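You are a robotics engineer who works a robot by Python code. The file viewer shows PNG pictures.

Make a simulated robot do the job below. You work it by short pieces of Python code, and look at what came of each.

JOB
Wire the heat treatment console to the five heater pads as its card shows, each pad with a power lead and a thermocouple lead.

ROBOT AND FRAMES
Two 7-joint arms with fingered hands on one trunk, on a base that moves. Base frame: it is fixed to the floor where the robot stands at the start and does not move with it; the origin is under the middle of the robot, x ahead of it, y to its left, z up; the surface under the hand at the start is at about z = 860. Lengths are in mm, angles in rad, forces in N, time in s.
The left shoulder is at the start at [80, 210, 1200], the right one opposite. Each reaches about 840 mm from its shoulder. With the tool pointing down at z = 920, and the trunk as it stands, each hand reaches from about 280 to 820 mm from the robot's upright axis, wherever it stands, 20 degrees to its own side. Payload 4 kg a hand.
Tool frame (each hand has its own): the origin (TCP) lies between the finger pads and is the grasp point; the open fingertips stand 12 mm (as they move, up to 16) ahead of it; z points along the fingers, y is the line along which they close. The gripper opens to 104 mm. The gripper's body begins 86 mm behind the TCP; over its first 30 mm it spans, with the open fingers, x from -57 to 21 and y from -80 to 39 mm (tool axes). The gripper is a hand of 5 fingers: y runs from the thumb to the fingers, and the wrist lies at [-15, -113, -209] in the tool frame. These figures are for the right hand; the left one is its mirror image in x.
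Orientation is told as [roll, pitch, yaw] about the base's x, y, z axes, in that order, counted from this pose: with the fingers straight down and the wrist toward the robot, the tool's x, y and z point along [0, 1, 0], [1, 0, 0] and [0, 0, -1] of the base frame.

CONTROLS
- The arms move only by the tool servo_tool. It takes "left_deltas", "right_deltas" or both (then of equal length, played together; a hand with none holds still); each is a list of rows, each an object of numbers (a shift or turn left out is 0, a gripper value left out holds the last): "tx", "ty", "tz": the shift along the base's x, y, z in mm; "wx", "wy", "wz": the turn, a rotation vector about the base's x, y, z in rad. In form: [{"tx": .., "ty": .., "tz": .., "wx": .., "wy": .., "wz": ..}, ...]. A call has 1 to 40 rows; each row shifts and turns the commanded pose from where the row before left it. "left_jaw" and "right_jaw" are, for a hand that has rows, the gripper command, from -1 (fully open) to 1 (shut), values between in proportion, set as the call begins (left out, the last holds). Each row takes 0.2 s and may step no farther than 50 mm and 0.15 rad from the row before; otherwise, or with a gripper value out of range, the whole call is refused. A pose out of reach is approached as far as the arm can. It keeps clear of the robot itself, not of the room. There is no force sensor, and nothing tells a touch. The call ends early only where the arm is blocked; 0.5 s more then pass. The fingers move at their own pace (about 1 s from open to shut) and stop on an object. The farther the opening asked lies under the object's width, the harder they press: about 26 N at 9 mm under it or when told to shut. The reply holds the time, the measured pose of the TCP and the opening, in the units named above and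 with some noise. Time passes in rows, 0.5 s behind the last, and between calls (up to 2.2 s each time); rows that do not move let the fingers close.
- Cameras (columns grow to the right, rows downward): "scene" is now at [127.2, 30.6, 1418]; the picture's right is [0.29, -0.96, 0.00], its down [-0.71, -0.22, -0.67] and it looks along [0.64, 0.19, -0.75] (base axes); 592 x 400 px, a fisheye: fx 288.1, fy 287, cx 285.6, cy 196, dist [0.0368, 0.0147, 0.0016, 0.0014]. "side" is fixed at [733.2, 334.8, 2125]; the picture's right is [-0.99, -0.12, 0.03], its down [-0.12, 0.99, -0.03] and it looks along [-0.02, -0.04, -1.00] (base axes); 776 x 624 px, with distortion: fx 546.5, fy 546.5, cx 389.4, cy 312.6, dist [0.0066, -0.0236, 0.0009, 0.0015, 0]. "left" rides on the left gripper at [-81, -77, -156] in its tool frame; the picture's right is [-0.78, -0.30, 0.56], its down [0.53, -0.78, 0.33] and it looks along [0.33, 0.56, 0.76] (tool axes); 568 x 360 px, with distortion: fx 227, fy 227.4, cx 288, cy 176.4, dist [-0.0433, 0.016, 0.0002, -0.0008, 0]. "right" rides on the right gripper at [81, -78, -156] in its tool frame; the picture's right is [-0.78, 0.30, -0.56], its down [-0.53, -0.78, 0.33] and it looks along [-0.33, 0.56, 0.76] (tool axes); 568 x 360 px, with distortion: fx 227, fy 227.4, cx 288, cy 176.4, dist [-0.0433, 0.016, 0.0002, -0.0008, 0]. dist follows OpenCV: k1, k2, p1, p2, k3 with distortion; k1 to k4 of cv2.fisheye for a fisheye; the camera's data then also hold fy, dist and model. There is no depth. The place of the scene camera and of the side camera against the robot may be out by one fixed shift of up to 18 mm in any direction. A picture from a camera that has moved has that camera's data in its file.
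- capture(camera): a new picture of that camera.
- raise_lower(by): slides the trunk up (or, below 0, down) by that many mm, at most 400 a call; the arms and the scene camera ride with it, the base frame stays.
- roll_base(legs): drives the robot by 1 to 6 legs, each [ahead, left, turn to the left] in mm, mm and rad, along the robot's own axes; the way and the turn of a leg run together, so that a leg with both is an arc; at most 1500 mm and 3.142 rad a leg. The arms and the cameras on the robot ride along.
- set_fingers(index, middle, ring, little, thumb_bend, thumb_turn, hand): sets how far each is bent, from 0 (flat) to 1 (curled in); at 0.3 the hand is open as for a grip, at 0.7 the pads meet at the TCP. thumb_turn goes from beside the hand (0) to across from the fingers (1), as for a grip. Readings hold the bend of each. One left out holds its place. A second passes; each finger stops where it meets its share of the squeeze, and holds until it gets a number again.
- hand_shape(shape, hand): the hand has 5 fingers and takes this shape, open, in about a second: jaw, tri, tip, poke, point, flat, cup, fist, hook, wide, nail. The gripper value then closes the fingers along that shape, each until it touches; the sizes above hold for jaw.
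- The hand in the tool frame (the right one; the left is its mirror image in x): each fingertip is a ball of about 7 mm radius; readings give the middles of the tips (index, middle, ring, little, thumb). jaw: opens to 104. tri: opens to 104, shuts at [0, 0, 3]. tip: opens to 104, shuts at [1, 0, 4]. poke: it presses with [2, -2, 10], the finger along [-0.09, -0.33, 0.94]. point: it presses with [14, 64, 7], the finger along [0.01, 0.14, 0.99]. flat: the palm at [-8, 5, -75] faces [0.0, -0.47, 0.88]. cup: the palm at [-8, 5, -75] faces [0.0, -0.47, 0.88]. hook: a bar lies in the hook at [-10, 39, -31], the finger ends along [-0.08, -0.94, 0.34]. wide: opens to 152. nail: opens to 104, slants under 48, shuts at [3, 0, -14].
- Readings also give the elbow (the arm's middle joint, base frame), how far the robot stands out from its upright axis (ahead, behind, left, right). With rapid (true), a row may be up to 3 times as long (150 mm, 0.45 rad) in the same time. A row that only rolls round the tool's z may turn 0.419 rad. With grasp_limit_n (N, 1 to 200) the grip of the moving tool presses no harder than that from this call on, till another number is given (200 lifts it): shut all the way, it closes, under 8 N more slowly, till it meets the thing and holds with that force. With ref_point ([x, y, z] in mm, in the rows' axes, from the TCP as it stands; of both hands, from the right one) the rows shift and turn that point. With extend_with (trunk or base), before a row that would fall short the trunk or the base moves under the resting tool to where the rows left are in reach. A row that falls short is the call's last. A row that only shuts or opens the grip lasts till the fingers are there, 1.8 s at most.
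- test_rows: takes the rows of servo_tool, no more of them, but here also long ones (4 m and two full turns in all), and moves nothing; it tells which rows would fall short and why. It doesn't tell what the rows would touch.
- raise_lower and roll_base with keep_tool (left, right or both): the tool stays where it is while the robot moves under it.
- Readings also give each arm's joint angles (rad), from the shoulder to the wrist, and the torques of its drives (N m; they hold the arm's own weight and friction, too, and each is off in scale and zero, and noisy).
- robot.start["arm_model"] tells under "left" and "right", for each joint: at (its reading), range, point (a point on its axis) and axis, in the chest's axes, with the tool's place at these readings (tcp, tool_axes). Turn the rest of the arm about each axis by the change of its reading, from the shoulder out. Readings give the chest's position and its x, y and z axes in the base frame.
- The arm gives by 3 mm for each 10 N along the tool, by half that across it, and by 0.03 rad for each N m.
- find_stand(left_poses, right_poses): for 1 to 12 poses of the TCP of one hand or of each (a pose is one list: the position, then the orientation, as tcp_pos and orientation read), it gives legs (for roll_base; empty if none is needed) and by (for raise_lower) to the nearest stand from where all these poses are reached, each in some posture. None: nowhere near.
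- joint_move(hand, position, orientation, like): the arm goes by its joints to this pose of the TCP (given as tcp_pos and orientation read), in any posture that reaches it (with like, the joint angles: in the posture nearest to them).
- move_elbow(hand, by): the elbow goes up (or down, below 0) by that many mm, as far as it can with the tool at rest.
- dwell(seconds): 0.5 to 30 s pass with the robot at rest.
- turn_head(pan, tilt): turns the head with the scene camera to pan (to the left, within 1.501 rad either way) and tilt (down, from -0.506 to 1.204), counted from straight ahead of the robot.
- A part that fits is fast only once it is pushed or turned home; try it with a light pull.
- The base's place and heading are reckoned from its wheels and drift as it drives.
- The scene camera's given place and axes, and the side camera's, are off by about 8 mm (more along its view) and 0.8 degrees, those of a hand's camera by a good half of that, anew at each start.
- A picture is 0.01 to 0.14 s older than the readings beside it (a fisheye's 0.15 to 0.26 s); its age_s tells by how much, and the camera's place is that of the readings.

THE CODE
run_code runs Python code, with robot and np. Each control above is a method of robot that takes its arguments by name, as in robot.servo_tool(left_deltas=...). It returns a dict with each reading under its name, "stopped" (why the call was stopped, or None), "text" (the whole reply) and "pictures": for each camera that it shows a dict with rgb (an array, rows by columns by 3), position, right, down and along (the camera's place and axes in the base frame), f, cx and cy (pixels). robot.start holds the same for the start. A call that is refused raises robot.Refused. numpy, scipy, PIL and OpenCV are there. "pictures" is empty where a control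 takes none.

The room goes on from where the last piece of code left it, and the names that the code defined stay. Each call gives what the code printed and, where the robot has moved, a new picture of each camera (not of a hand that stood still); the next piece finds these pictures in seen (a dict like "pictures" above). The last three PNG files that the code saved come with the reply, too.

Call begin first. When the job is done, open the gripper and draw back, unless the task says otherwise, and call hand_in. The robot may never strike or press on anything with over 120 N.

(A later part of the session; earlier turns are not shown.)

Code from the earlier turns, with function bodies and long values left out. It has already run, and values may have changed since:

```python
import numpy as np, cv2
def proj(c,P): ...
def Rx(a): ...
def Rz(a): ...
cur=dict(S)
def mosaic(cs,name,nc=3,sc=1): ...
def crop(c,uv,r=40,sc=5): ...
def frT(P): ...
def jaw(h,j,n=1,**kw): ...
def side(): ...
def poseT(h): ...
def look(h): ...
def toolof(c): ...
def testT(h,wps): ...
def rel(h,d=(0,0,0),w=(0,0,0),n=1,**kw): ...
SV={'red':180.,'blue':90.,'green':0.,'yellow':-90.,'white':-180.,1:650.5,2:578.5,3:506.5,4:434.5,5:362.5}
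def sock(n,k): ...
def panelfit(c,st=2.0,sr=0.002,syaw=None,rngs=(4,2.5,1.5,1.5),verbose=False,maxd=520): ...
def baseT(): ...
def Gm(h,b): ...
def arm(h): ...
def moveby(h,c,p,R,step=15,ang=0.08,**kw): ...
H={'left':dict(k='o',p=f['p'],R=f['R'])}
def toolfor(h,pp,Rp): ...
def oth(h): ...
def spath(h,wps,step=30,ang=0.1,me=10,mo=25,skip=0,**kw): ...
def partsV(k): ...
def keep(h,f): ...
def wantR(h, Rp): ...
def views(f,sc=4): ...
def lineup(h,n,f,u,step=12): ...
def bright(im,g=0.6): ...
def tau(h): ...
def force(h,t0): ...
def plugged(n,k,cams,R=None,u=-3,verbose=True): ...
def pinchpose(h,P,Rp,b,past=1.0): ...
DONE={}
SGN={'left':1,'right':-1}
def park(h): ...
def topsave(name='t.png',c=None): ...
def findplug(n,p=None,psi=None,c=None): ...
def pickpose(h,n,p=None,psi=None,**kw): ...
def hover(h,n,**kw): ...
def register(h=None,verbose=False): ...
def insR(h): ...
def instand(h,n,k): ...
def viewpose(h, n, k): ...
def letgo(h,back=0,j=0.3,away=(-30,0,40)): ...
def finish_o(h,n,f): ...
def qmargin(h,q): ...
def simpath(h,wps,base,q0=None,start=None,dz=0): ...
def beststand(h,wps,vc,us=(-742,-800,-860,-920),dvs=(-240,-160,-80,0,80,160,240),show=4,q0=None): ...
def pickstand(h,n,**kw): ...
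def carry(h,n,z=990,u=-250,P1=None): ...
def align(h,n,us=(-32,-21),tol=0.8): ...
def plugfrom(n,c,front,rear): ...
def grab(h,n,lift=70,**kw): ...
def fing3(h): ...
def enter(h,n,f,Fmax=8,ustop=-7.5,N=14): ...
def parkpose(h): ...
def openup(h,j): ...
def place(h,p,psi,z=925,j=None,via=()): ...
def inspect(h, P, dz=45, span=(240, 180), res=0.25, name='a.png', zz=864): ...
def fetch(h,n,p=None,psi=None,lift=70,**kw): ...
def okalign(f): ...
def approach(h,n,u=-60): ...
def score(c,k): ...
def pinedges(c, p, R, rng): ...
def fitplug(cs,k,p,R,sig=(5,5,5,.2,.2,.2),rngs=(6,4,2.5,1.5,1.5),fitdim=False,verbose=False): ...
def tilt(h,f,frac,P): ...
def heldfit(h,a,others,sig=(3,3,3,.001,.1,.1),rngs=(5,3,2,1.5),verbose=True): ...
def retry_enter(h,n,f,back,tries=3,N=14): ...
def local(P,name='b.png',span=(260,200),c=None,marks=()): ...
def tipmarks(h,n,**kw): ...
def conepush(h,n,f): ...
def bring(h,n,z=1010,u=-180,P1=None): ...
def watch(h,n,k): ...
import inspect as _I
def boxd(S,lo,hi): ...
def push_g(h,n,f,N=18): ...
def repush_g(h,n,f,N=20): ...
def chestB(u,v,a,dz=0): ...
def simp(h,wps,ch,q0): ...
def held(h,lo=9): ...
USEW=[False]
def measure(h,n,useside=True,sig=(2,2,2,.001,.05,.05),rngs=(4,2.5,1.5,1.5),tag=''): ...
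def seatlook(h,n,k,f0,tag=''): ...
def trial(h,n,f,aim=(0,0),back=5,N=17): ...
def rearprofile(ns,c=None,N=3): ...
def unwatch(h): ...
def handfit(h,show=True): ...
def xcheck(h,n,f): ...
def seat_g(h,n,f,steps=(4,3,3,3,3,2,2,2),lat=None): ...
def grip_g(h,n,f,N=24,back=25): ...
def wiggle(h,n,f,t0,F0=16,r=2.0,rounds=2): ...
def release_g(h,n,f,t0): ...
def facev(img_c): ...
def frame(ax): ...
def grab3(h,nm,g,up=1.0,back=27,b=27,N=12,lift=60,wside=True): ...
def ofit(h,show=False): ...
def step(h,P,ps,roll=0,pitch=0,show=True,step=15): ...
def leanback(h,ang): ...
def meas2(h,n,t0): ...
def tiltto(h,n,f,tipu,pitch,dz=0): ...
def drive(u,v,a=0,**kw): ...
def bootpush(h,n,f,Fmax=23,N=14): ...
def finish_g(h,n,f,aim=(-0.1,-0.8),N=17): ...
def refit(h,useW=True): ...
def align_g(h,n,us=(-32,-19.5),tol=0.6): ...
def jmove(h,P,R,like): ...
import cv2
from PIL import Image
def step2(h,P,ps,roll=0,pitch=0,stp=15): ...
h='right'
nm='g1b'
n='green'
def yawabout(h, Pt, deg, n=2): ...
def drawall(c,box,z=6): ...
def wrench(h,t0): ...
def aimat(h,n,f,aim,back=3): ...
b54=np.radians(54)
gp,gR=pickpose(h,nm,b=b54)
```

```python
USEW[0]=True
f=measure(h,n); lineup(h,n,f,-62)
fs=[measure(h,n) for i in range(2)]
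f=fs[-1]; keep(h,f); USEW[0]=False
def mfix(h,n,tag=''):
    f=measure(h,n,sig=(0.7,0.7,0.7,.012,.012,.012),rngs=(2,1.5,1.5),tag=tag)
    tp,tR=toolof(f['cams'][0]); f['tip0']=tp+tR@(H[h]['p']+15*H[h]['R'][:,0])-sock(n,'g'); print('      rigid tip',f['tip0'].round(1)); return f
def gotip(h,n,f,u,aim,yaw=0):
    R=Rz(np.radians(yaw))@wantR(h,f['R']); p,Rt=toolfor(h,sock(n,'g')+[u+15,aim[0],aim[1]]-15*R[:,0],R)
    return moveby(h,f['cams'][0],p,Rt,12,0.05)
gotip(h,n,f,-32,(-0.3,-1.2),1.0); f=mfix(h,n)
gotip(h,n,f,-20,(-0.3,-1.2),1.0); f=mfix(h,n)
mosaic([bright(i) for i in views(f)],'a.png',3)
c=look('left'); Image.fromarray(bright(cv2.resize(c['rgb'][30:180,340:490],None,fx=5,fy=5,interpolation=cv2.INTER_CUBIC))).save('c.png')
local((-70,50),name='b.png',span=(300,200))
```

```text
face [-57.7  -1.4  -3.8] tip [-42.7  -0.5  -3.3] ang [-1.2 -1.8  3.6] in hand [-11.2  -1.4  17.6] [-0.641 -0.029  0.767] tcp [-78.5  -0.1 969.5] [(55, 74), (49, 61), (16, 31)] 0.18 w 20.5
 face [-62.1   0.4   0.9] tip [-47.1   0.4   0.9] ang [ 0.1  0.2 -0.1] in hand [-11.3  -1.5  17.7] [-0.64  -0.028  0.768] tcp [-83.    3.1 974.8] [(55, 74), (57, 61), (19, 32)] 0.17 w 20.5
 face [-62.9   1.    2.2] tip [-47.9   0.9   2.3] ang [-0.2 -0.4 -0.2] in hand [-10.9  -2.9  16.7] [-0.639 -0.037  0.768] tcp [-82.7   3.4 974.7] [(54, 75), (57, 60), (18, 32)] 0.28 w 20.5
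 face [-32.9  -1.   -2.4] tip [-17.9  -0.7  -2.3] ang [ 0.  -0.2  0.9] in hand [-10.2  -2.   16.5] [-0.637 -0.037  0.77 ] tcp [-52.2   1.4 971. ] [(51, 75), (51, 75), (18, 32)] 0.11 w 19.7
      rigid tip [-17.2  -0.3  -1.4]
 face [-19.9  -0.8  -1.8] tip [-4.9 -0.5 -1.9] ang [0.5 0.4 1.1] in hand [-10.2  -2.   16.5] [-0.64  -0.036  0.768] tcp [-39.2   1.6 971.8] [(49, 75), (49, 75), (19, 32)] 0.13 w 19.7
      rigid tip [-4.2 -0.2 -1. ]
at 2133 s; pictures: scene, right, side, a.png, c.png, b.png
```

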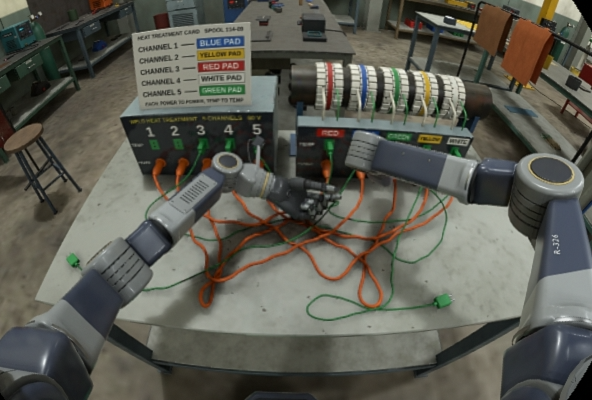

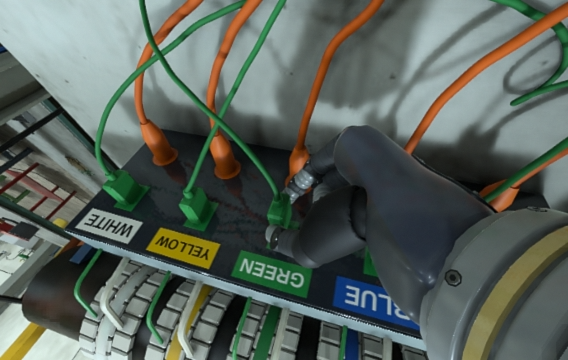

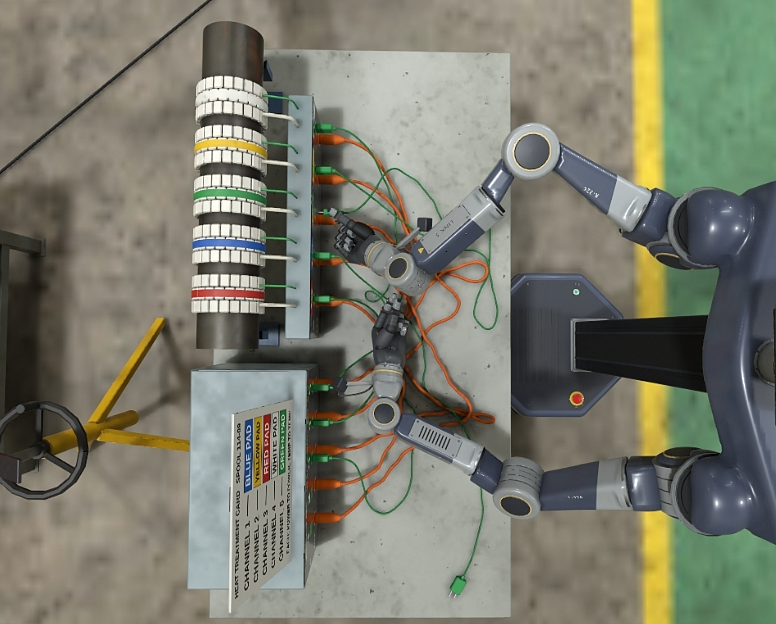

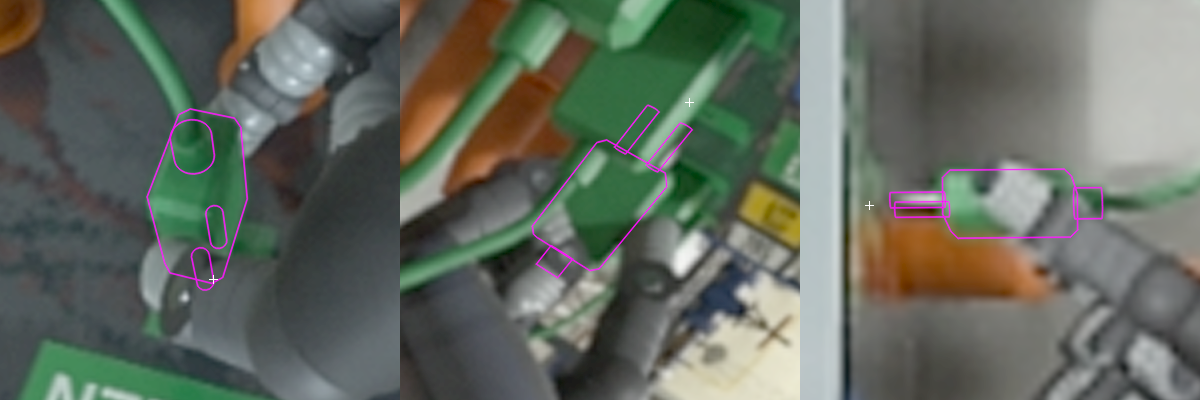

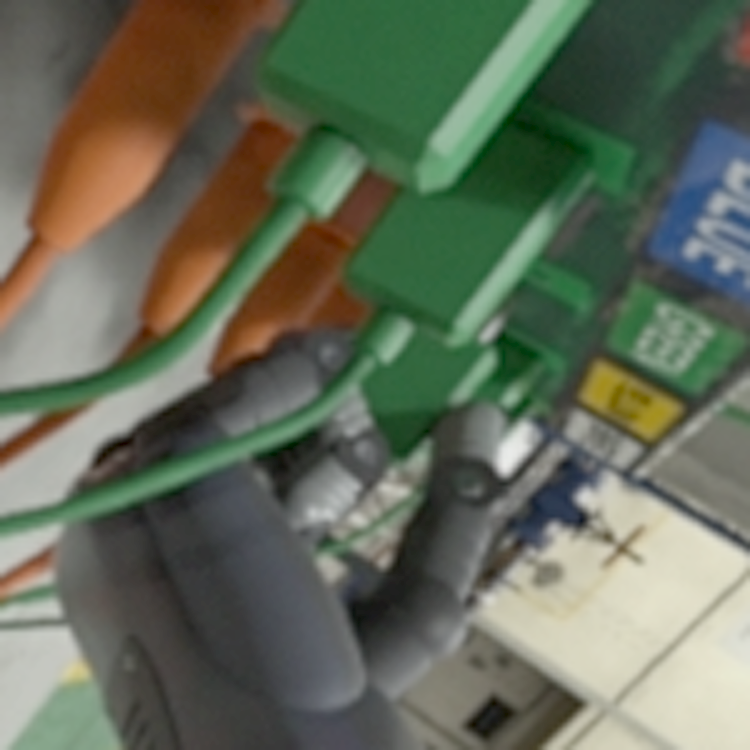

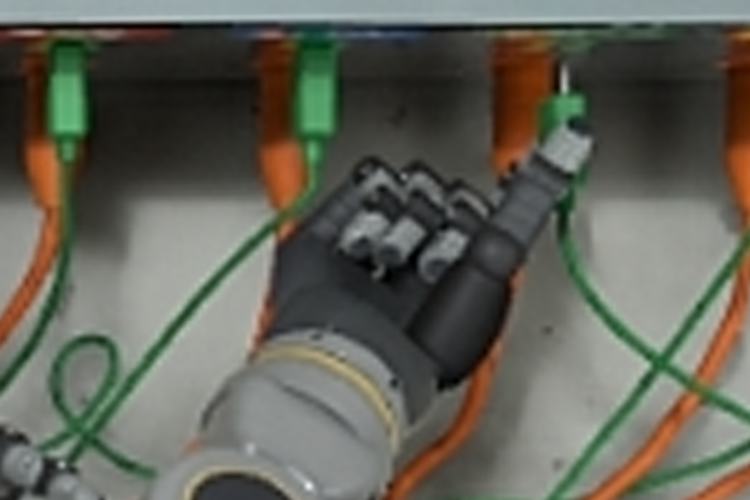

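```python
H[h]['p']=np.array([-10.5,-1.8,16.8])
def trim(h,n,f,aim,tol=0.45):
    for i in range(4):
        e=f['tip'][1:]-np.array(aim)
        if np.hypot(*e)<tol: break
        rel(h,[0,-0.8*e[0],-0.8*e[1]]); f=mfix(h,n)
    return f
def enter(h,n,f,N=17):
    rel(h,[0.5,0,0],grasp_limit_n=N); t0=tau(h); f['ok']=False
    for i,st in enumerate((-f['e'][0]-14.0,3,3,3)):
        rel(h,[st,0,0],n=3); held(h,7); f=measure(h,n,sig=(1.5,1,1,.02,.02,.025),rngs=(2.5,1.5,1.5)); F=force(h,t0); print('  F',F.round(1)); f['t0']=t0; f['F']=F
        f['ok']=f['e'][0]>-11
        if (F[0]>6.5 and f['e'][0]<-14.2) or F[0]>12: break
    mosaic([bright(i) for i in views(f)],'a.png',3); return f
f=mfix(h,n); f=trim(h,n,f,(-0.3,-1.1)); f=enter(h,n,f)
```

```text
face [-19.7  -0.8  -2.2] tip [-4.7 -0.5 -2.3] ang [0.6 0.5 1.1] in hand [-10.3  -1.6  16.7] [-0.64  -0.035  0.767] tcp [-39.2   1.6 971.8] [(49, 75), (49, 75), (19, 32)] 0.15 w 19.7
      rigid tip [-4.5 -0.5 -2.1]
 face [-20.    0.1  -1.1] tip [-5.   0.4 -1.2] ang [0.7 0.4 1. ] in hand [-10.3  -1.7  16.8] [-0.638 -0.036  0.769] tcp [-39.6   2.7 972.8] [(48, 75), (48, 75), (18, 32)] 0.16 w 19.7
      rigid tip [-4.9  0.6 -1. ]
 face [-19.7  -0.4  -0.2] tip [-4.7 -0.1 -0.3] ang [0.6 0.5 1. ] in hand [-10.3  -1.7  16.7] [-0.639 -0.035  0.769] tcp [-39.2   2.1 973.8] [(47, 75), (47, 75), (19, 32)] 0.16 w 19.7
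      rigid tip [-4.4  0.  -0.1]
 face [-19.5  -0.8  -1. ] tip [-4.5 -0.5 -1.2] ang [0.6 0.5 1.1] in hand [-10.3  -1.7  16.9] [-0.639 -0.035  0.768] tcp [-39.1   1.7 972.9] [(49, 75), (49, 75), (17, 32)] 0.17 w 19.7
      rigid tip [-4.4 -0.3 -1. ]
 face [-15.1  -0.4  -1. ] tip [-0.1 -0.1 -1.2] ang [0.8 0.7 1. ] in hand [-10.1  -1.5  16.5] [-0.638 -0.028  0.769] tcp [-34.3   2.1 973. ] [(47, 75), (47, 75), (19, 32)] 0.16 w 19.6
  F [ 0.7 -0.3 -0.7]
 face [-12.7  -0.7  -0.7] tip [ 2.3 -0.2 -1.1] ang [-0.   1.2  1.8] in hand [-10.   -1.5  15.9] [-0.649 -0.021  0.761] tcp [-31.5   1.5 973.3] [(47, 75), (47, 75), (18, 32)] 0.15 w 20.4
  F [ 3.1  0.2 -0.9]
 face [-11.1  -0.4  -0.9] tip [ 3.9 -0.  -1.1] ang [0.2 0.9 1.3] in hand [-9.7 -1.8 15.7] [-0.642 -0.026  0.767] tcp [-29.5   1.9 972.9] [(47, 75), (47, 75), (19, 32)] 0.15 w 21.3
  F [ 5.2 -0.5 -1.5]
 face [-8.3 -0.6 -0.2] tip [ 6.7 -0.3 -0.6] ang [-0.3  1.3  1.2] in hand [-9.5 -1.9 15.1] [-0.642 -0.02   0.767] tcp [-26.1   1.4 973.4] [(48, 75), (48, 75), (15, 32)] 0.17 w 19.9
  F [ 7.7 -0.8 -1.3]
at 2142 s; pictures: scene, right, side, a.png
```

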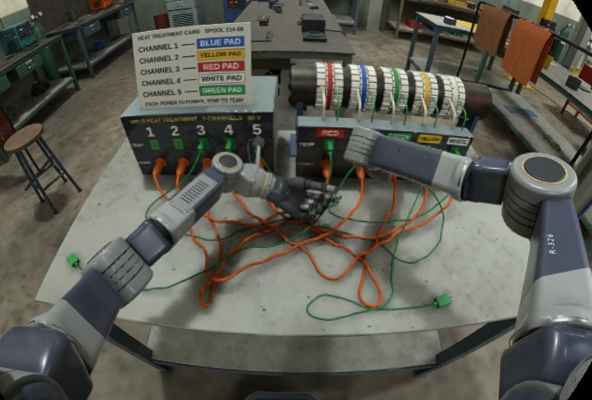

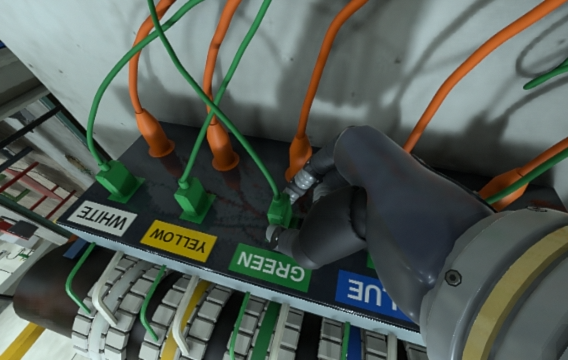

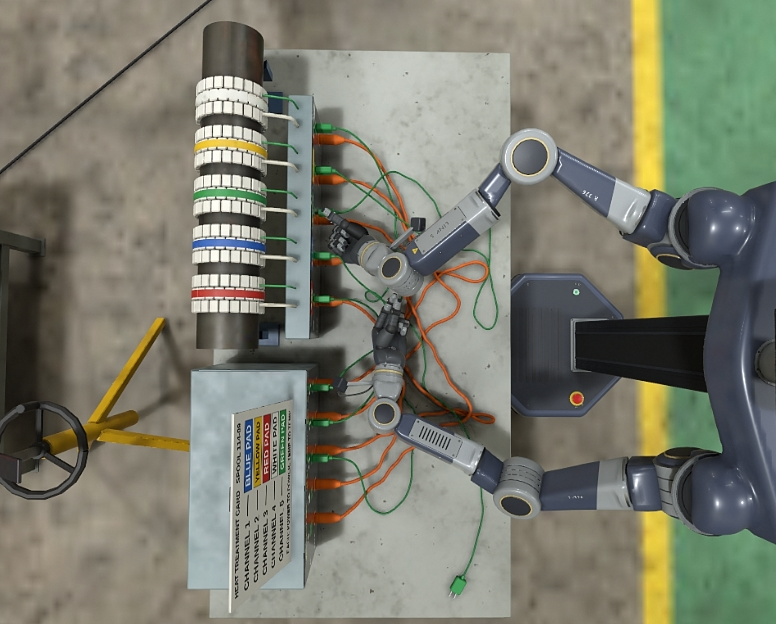

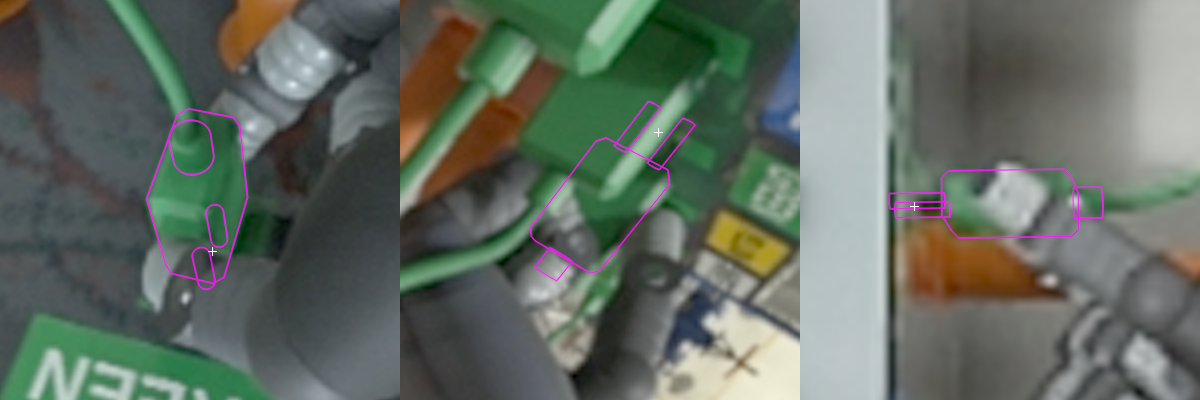

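```python
t0=f['t0']; F=f['F']
for i in range(2):
    if F[0]>10 or f['e'][0]>-5: break
    rel(h,[2.5,-np.clip(F[1]*0.3,-1,1),-np.clip(F[2]*0.3,-1,1)],n=3); F=force(h,t0); f=seatlook(h,n,'g',f); print('  F',F.round(1))
rel(h,[-max(0,F[0]/2.5),0,0],n=2); openup(h,0.3); p,R=poseT(h); rel(h,-R[:,2]*35+[-12,0,4],n=4)
f=seatlook(h,n,'g',f,'rel')
mosaic([bright(i) for i in views(f)],'a.png',3); rearprofile([n,'blue','yellow'])
src=_I.getsource(bootpush).replace('def bootpush(h,n,f,Fmax=23,N=14):','def bootpush2(h,n,f,Fmax=23,N=14,b=52):').replace('np.radians(45)','np.radians(b)').replace("f,'free')","f,'rel')").replace("[n,4,'red']","[n,'blue','yellow']")
exec(src)
```

```text
face [-8.5  0.2 -0.2] axis [ 0.  -1.3] tcp [-25.1   2.4 972.9] [(50, 75), (15, 32)] 0.15 w 19.9
  F [ 9.4 -1.2 -3.1]
 face [-7.8  0.3  0.3] axis [-0.6 -1.4] tcp [-24.1   2.7 973.4] [(51, 75), (15, 32)] 0.16 w 20.0
  F [ 9.9 -0.1 -0.5]
rel face [-8.5 -0.7 -0. ] axis [-2.8 -1.5] tcp [-63.2  24.1 979.8] [(46, 62), (30, 32)] 0.23 w 34.1
at 2147 s; pictures: scene, right, side, a.png, b.png
```

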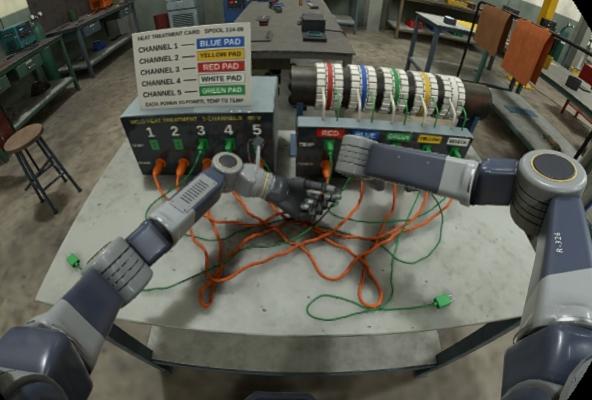

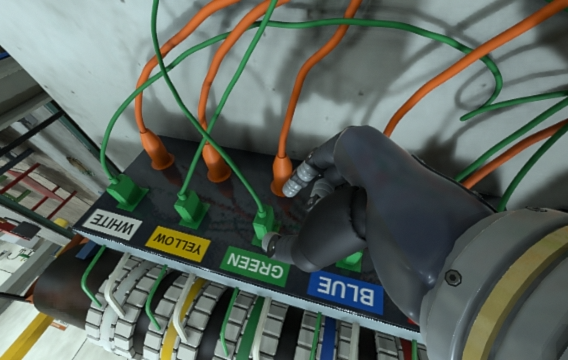

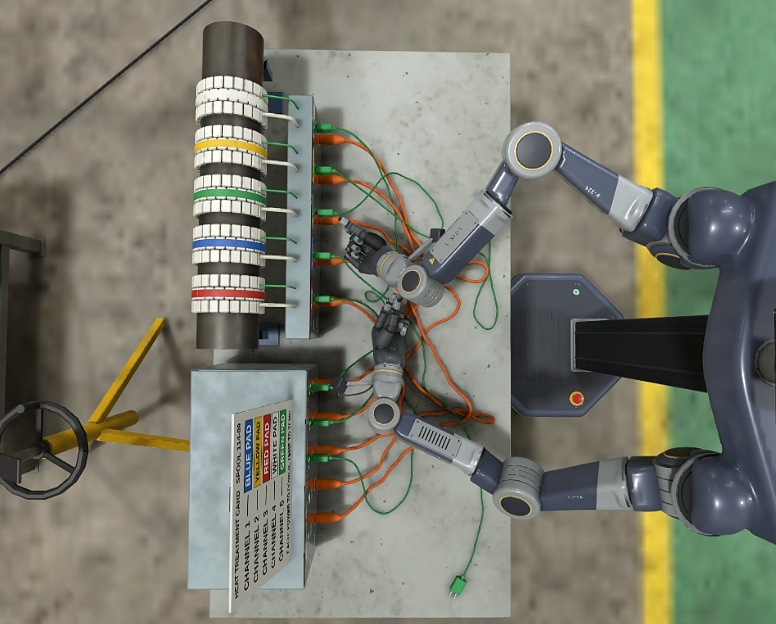

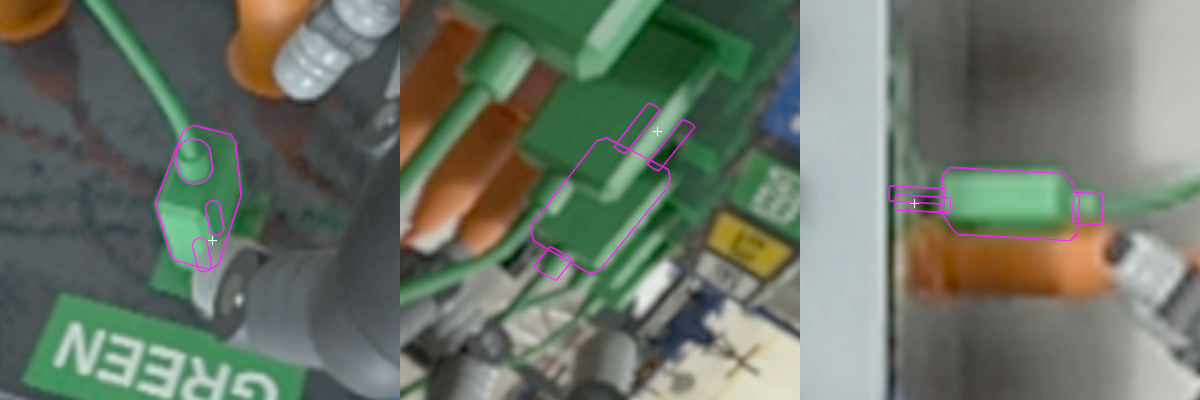

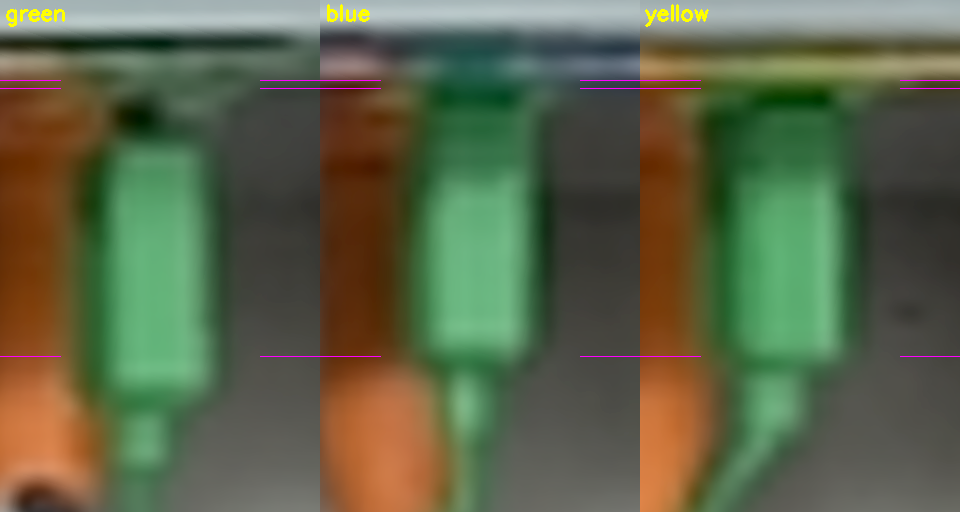

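```python
f['e'][0]=-6.0; f['R']=Rz(np.radians(-1.0))@wantR(h,f['R']); f['p']=sock(n,'g')+[-5.5,0,0]
f=bootpush2(h,n,f,b=50)
```

```text
tip 0.1 [2.9, 1.2, 2.8]  [-1.0, -10.5, 2.8]
  F [14.4 -0.7 -2.2] tips [[-48.3, -2.3, 1.0], [-45.9, -2.1, 10.1]]
  F [22.6 -0.2 -3. ] tips [[-47.6, -2.7, 1.3], [-45.1, -2.4, 10.4]]
  F [26.8  0.3 -2.5] tips [[-47.1, -2.8, 1.3], [-44.6, -2.5, 10.4]]
  F [33.2  1.3 -1.9] tips [[-47.4, -2.8, 2.9], [-44.4, -2.8, 11.6]]
  pull -2.7
rel face [-8.1 -0.9 -0.6] axis [-3.3 -0.4] tcp [-78.8  28.4 984.4] [(43, 57), (30, 32)] 0.30 w 35.5
at 2158 s; pictures: scene, right, side, a.png, b.png
```

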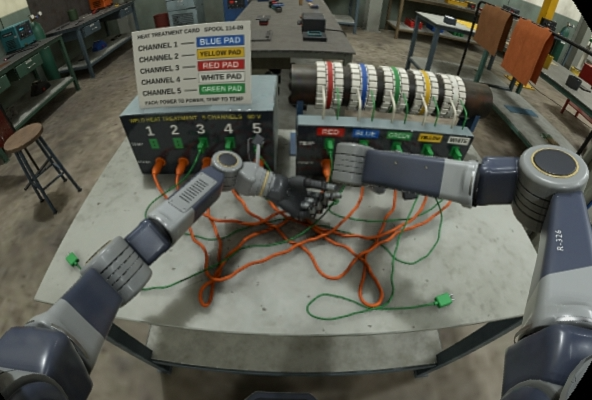

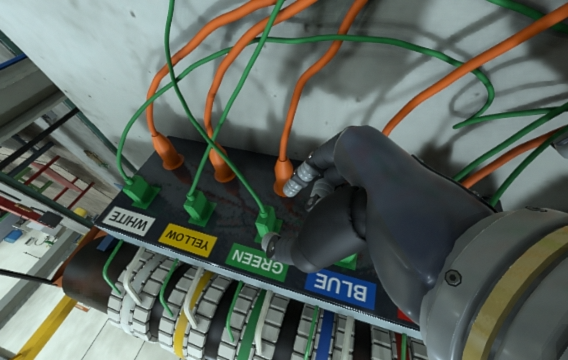

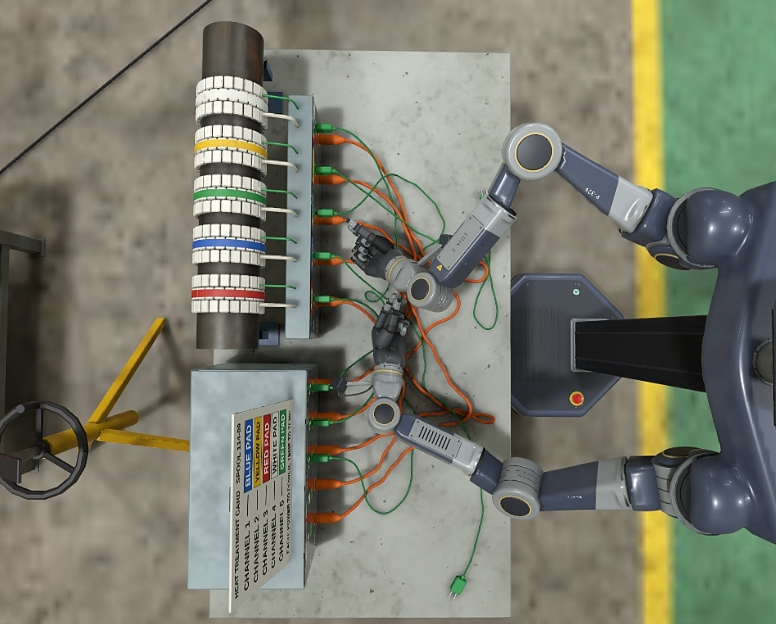

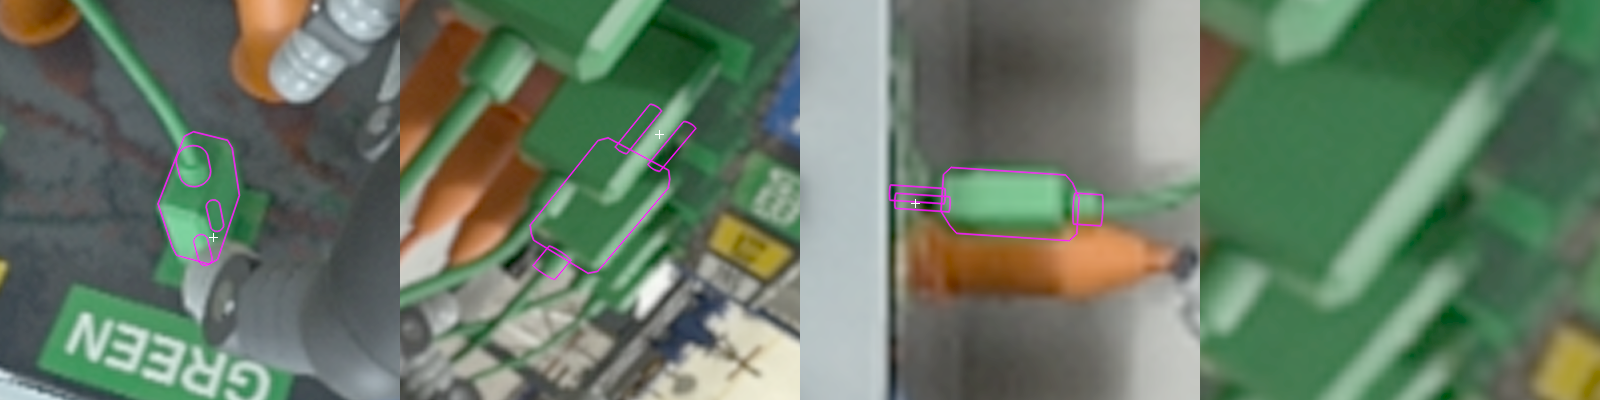

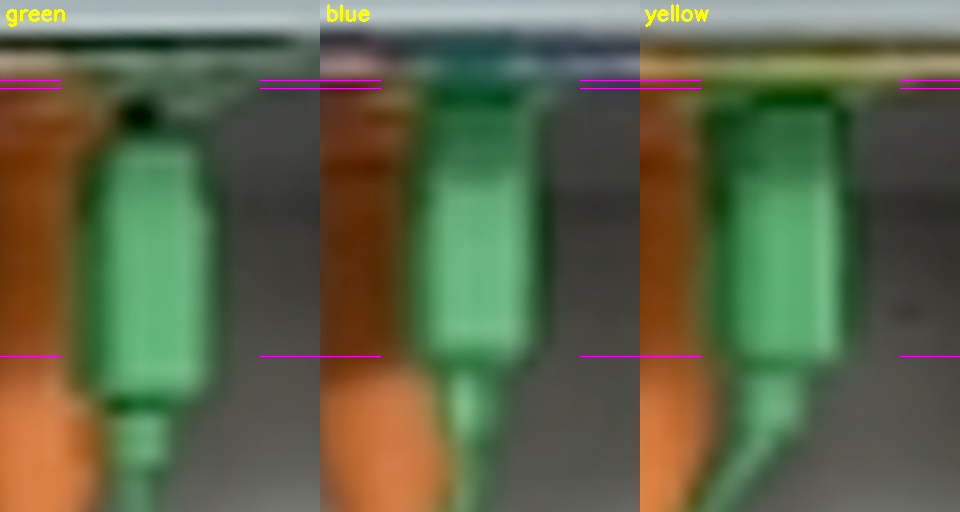

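```python
def bootgrip(h,n,u,v=0,z=-0.3,b=48,N=14):
    Rp=Rx(SGN[h]*np.pi/2); ctr=sock(n,'g')+[u,v,z]
    pR=Rp@Gm(h,np.radians(b)).T; pp=ctr-pR@[0,-0.8,3.5]
    a=panelfit(look(h)); moveby(h,a,pp-pR@[0,0,18],pR,12)
    a=panelfit(look(h)); moveby(h,a,pp,pR,7)
    for i in range(2):
        a=panelfit(look(h)); e=pp-toolof(a)[0]
        if np.abs(e).max()<0.7: break
        rel(h,e)
    jaw(h,1.0,2,grasp_limit_n=N); fing3(h); return tipsW(h,n)
def tipsW(h,n):
    a=panelfit(look(h)); tp,tR=toolof(a); T=np.array(cur[h+'_fingertips'])[[0,4]]; Tw=tp+T@tR.T-sock(n,'g'); print('  tips',Tw.round(1).tolist()); return Tw
Tw=bootgrip(h,n,-43.8,1.0)
c=look(h); mosaic([bright(crop(c,proj(c,sock(n,'g')+[-38,0,0]),45,5))],'a.png',1); local((-50,0),name='b.png',span=(160,120))
```

```text
tip 8.8 [0.7, 8.0, 4.3]  [0.9, -13.2, 2.4]
  tips [[-45.0, 0.6, -10.3], [-46.5, 1.7, 10.9]]
at 2162 s; pictures: scene, right, side, a.png, b.png
```

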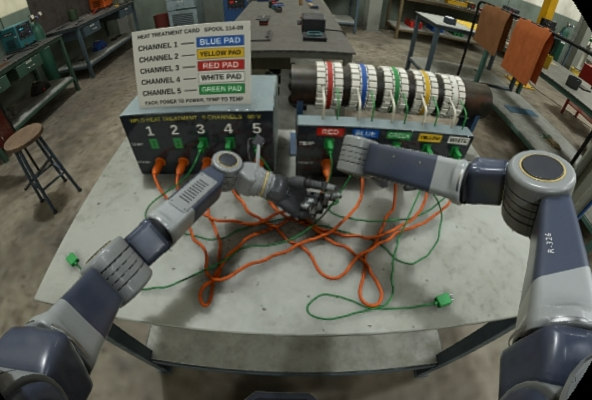

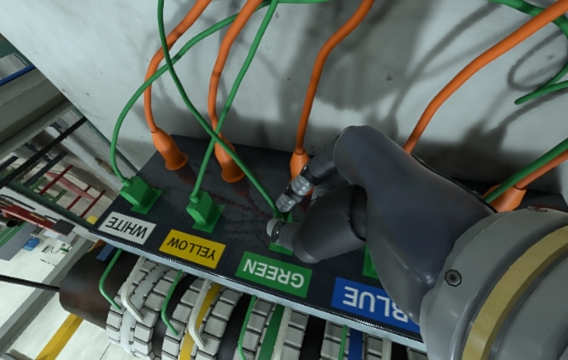

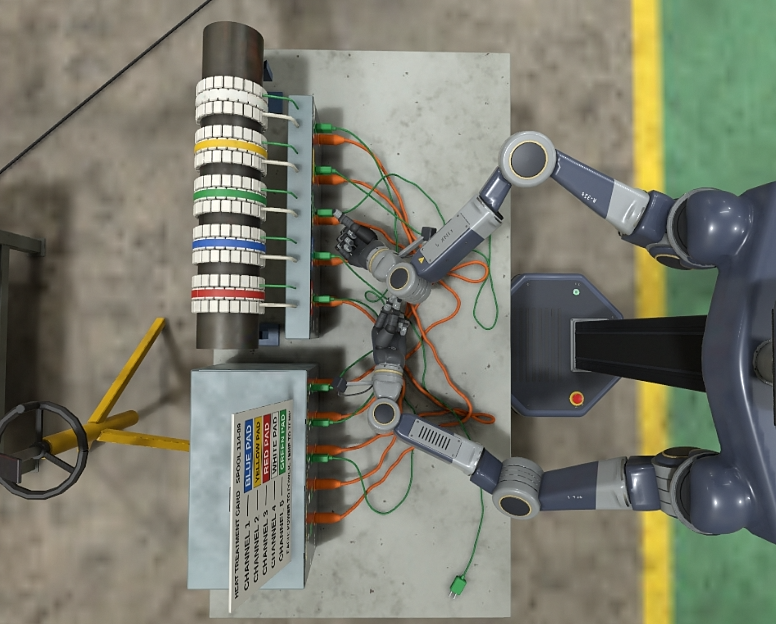

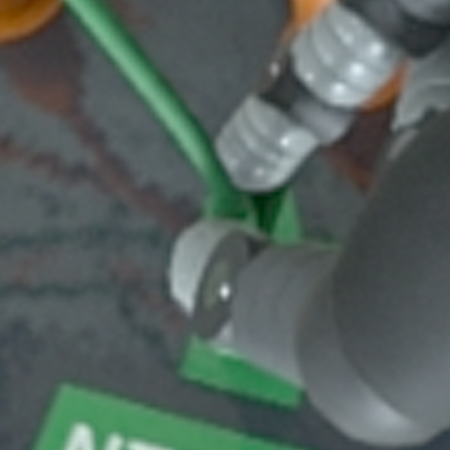

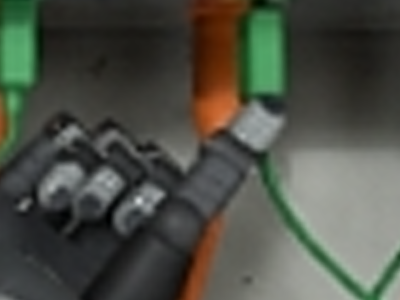

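```python
def homepush(h,n,Fmax=23,refs=('blue','yellow')):
    t0=tau(h); lat=np.zeros(3)
    for st in (4,3,3,3,3,3,2,2,2):
        rel(h,np.array([st,0,0])+lat,n=3); F=force(h,t0); print('  F',F.round(1),end=''); Tw=tipsW(h,n)
        lat=np.clip(np.array([0,-F[1]*0.35,-F[2]*0.3]),-1,1)
        if (F[0]>Fmax and Tw[:,0].mean()>-42) or F[0]>31 or Tw[:,0].max()>-31: break
    for i in range(5):
        rel(h,[-min(8,max(1.5,(F[0]+3)/2)),0,0],n=3); F=force(h,t0)
        if F[0]<-2.5: break
    print('  pull %.1f'%F[0],end=''); tipsW(h,n); rel(h,[2,0,0])
    openup(h,0.3); p,R=poseT(h); rel(h,-R[:,2]*40+[0,0,8],n=4)
    c=panelfit(look(h)); mosaic([bright(crop(c,proj(c,sock(n,'g')+[-20,0,0]),40,6))],'a.png',1)
    rearprofile([n,*refs])
homepush(h,n)
```

```text
F [ 7.6  0.1 -0.1]  tips [[-44.5, 0.3, -10.5], [-45.4, 0.8, 12.4]]
  F [ 8.8 -1.1 -0.6]  tips [[-40.8, 0.5, -10.5], [-40.9, 1.3, 11.9]]
  F [10.5 -0.2  1.5]  tips [[-40.3, 0.7, -10.3], [-40.4, 1.5, 12.1]]
  F [16.2 -0.2  1.4]  tips [[-39.4, 1.0, -11.2], [-41.0, 0.3, 11.2]]
  F [24.4 -0.2 -2.8]  tips [[-39.1, 1.1, -11.6], [-40.4, 0.9, 11.5]]
  pull -4.6  tips [[-41.2, 0.3, -11.0], [-42.1, 2.2, 11.4]]
at 2173 s; pictures: scene, right, side, a.png, b.png
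```

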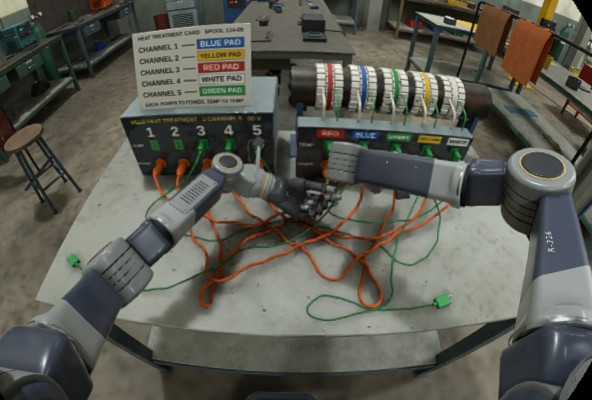

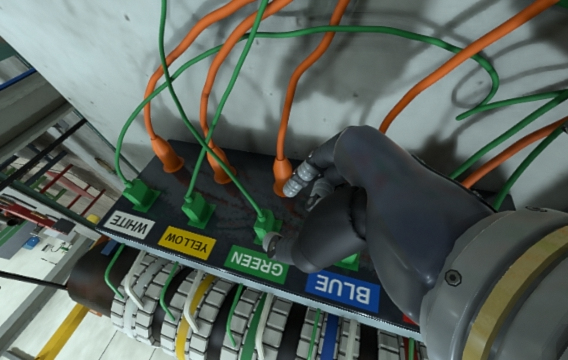

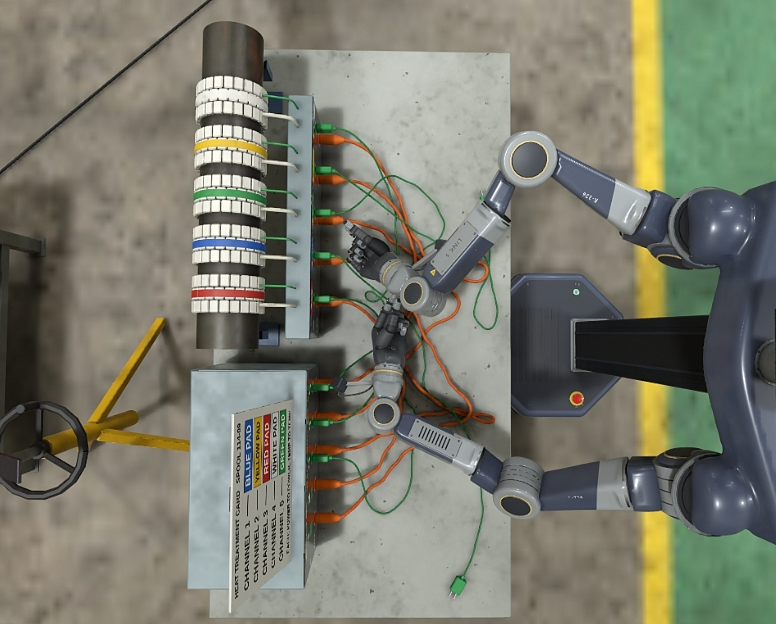

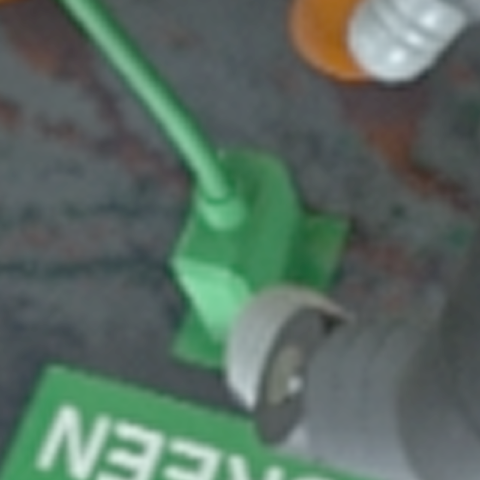

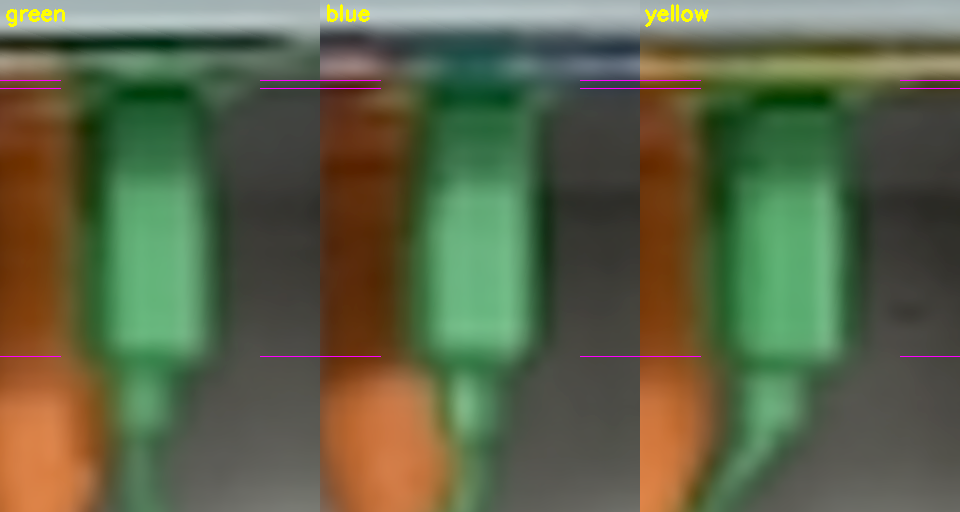

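```python
DONE[(n,'g')]='g1b'
unwatch('left'); park('right')
topsave()
c=side(); rgb=c['rgb']
Image.fromarray(cv2.resize(rgb[110:350,305:520],None,fx=4,fy=4,interpolation=cv2.INTER_CUBIC)).save('a.png')
h='right'; nm='g3a'; findplug(nm,(-380,-66),-78); st=pickstand(h,nm,N=16)
gp,gR=pickpose(h,nm); print('cam',(gp+gR@[81,-78,-156]).round())
```

```text
unwatch (np.float64(39.31362731687068), np.float64(47.853524788324236))
path err left [-2.763  3.422  1.1  ] [0.    0.    0.002]
g3a at [-379.3  -70.1  866.7] psi -76 [(32, 34)] 0.07
  stand -920 427 margin 0.47 [ 1.39  0.97 -1.65  1.59  0.15 -0.89  0.05]
  stand -920 507 margin 0.43 [ 1.44  0.95 -1.5   1.42  0.34 -0.72 -0.27]
cam [-501.   95.  923.]
at 2185 s; pictures: scene, right, left, side, t.png, a.png
```

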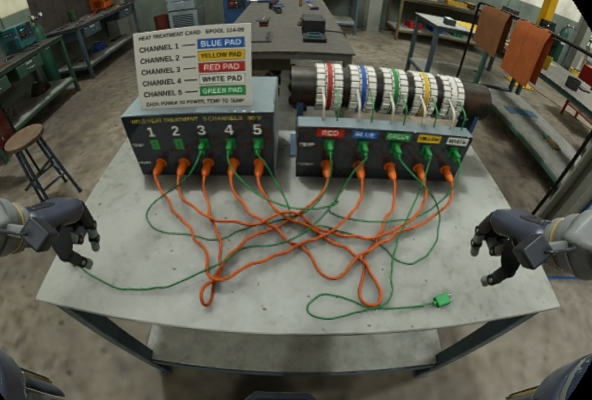

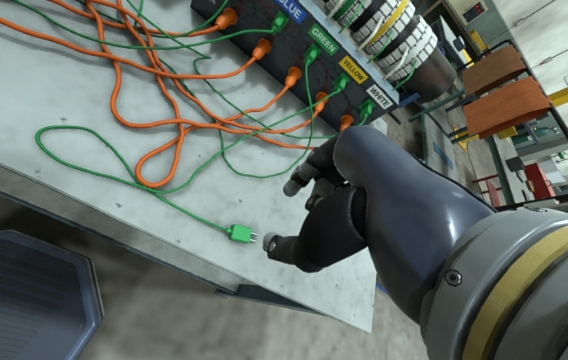

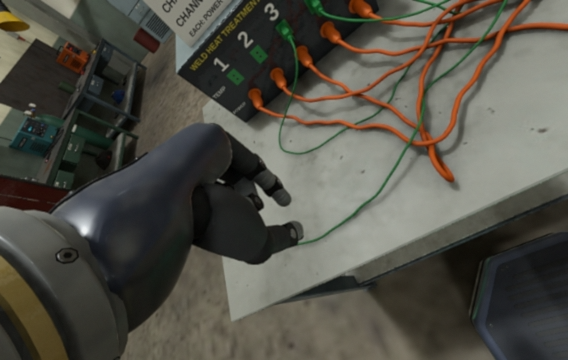

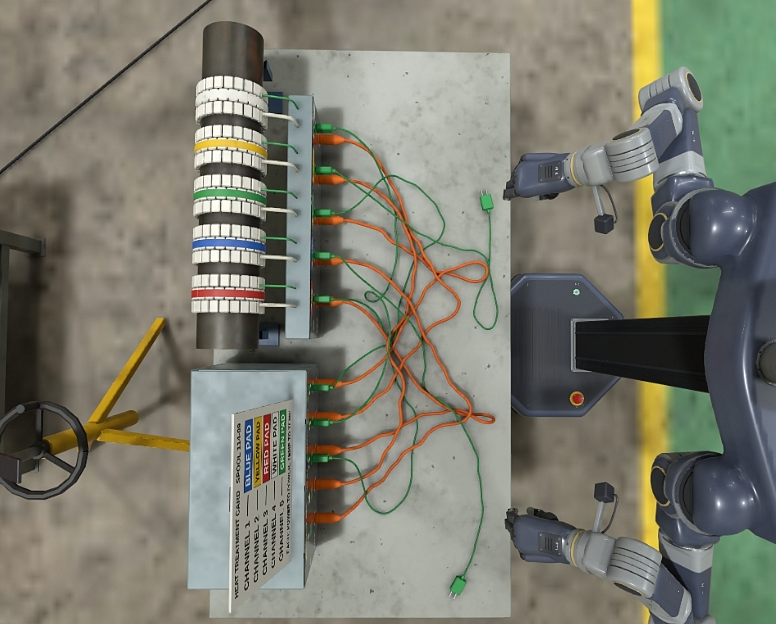

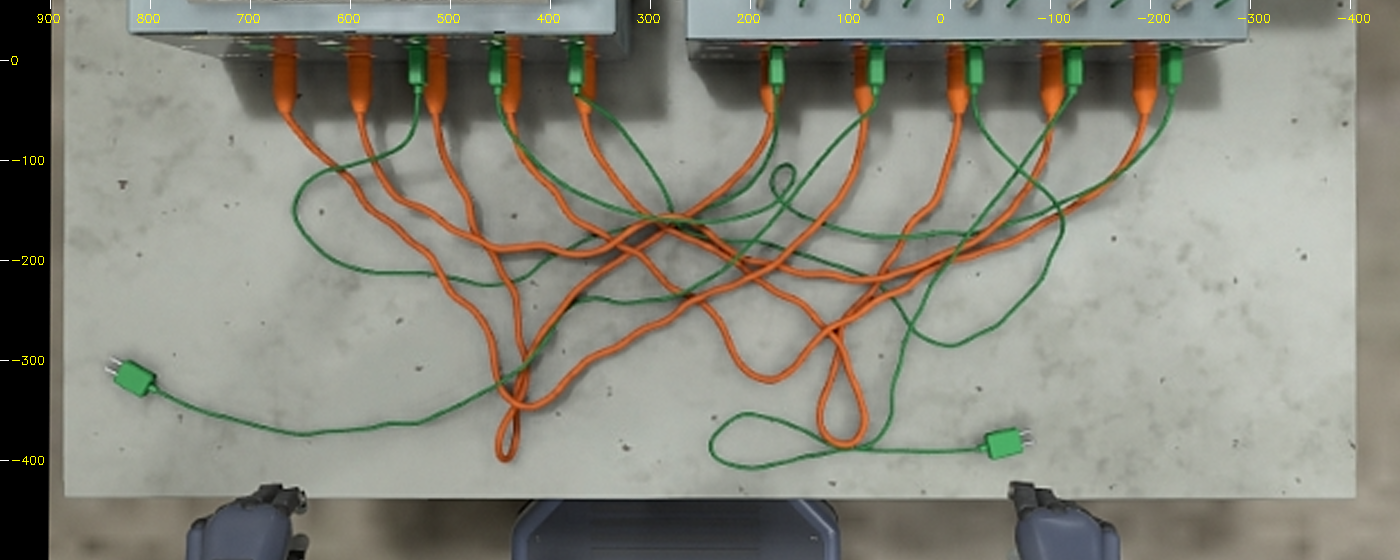

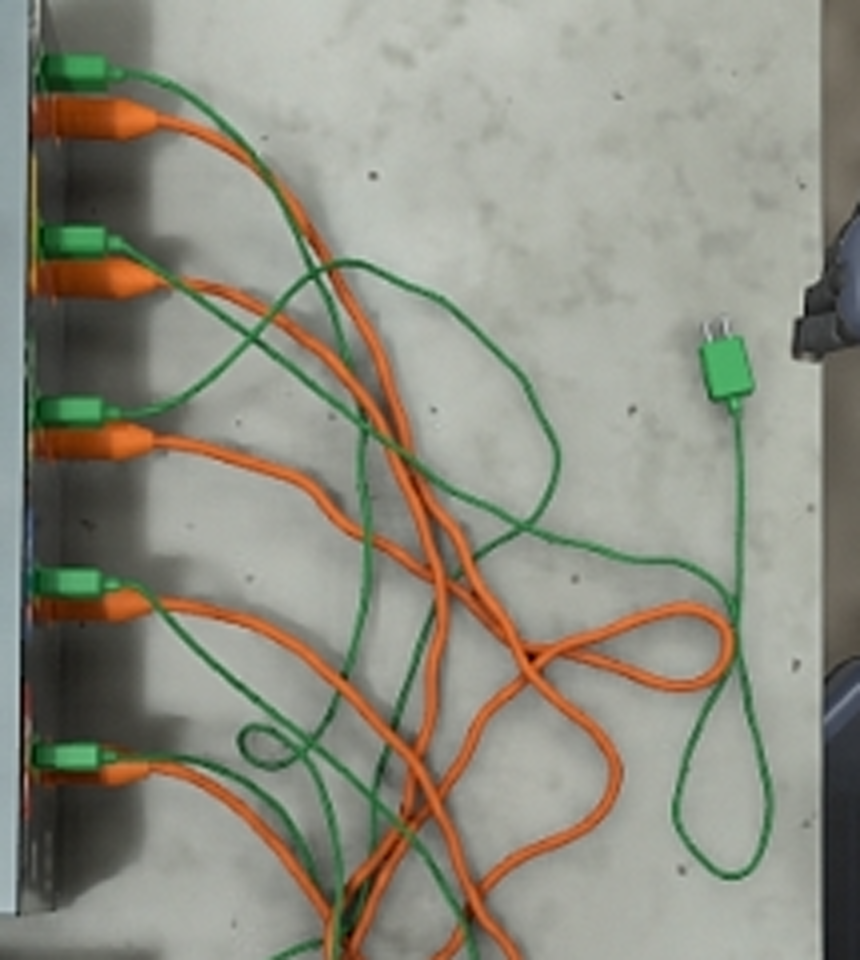

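```python
drive(*st); register(h); hover(h,nm,N=16)
c=look(h); print(proj(c,np.array([-388,105,863.])))
Image.fromarray(cv2.resize(c['rgb'],None,fx=2,fy=2,interpolation=cv2.INTER_CUBIC)).save('a.png')
```

```text
base [-921.  433.] -0.01 
panelfit: nothing
panelfit: nothing
register failed
right q [1.386, 1.087, -1.6, 1.662, 0.291, -0.955, 0.017] elbow [-813.  -45. 1060.] wrist [-531.   53. 1074.] tcp [-384.7  -50.6  916.3]
[150.873 -21.74 ]
at 2191 s; pictures: scene, right, left, side, a.png
```

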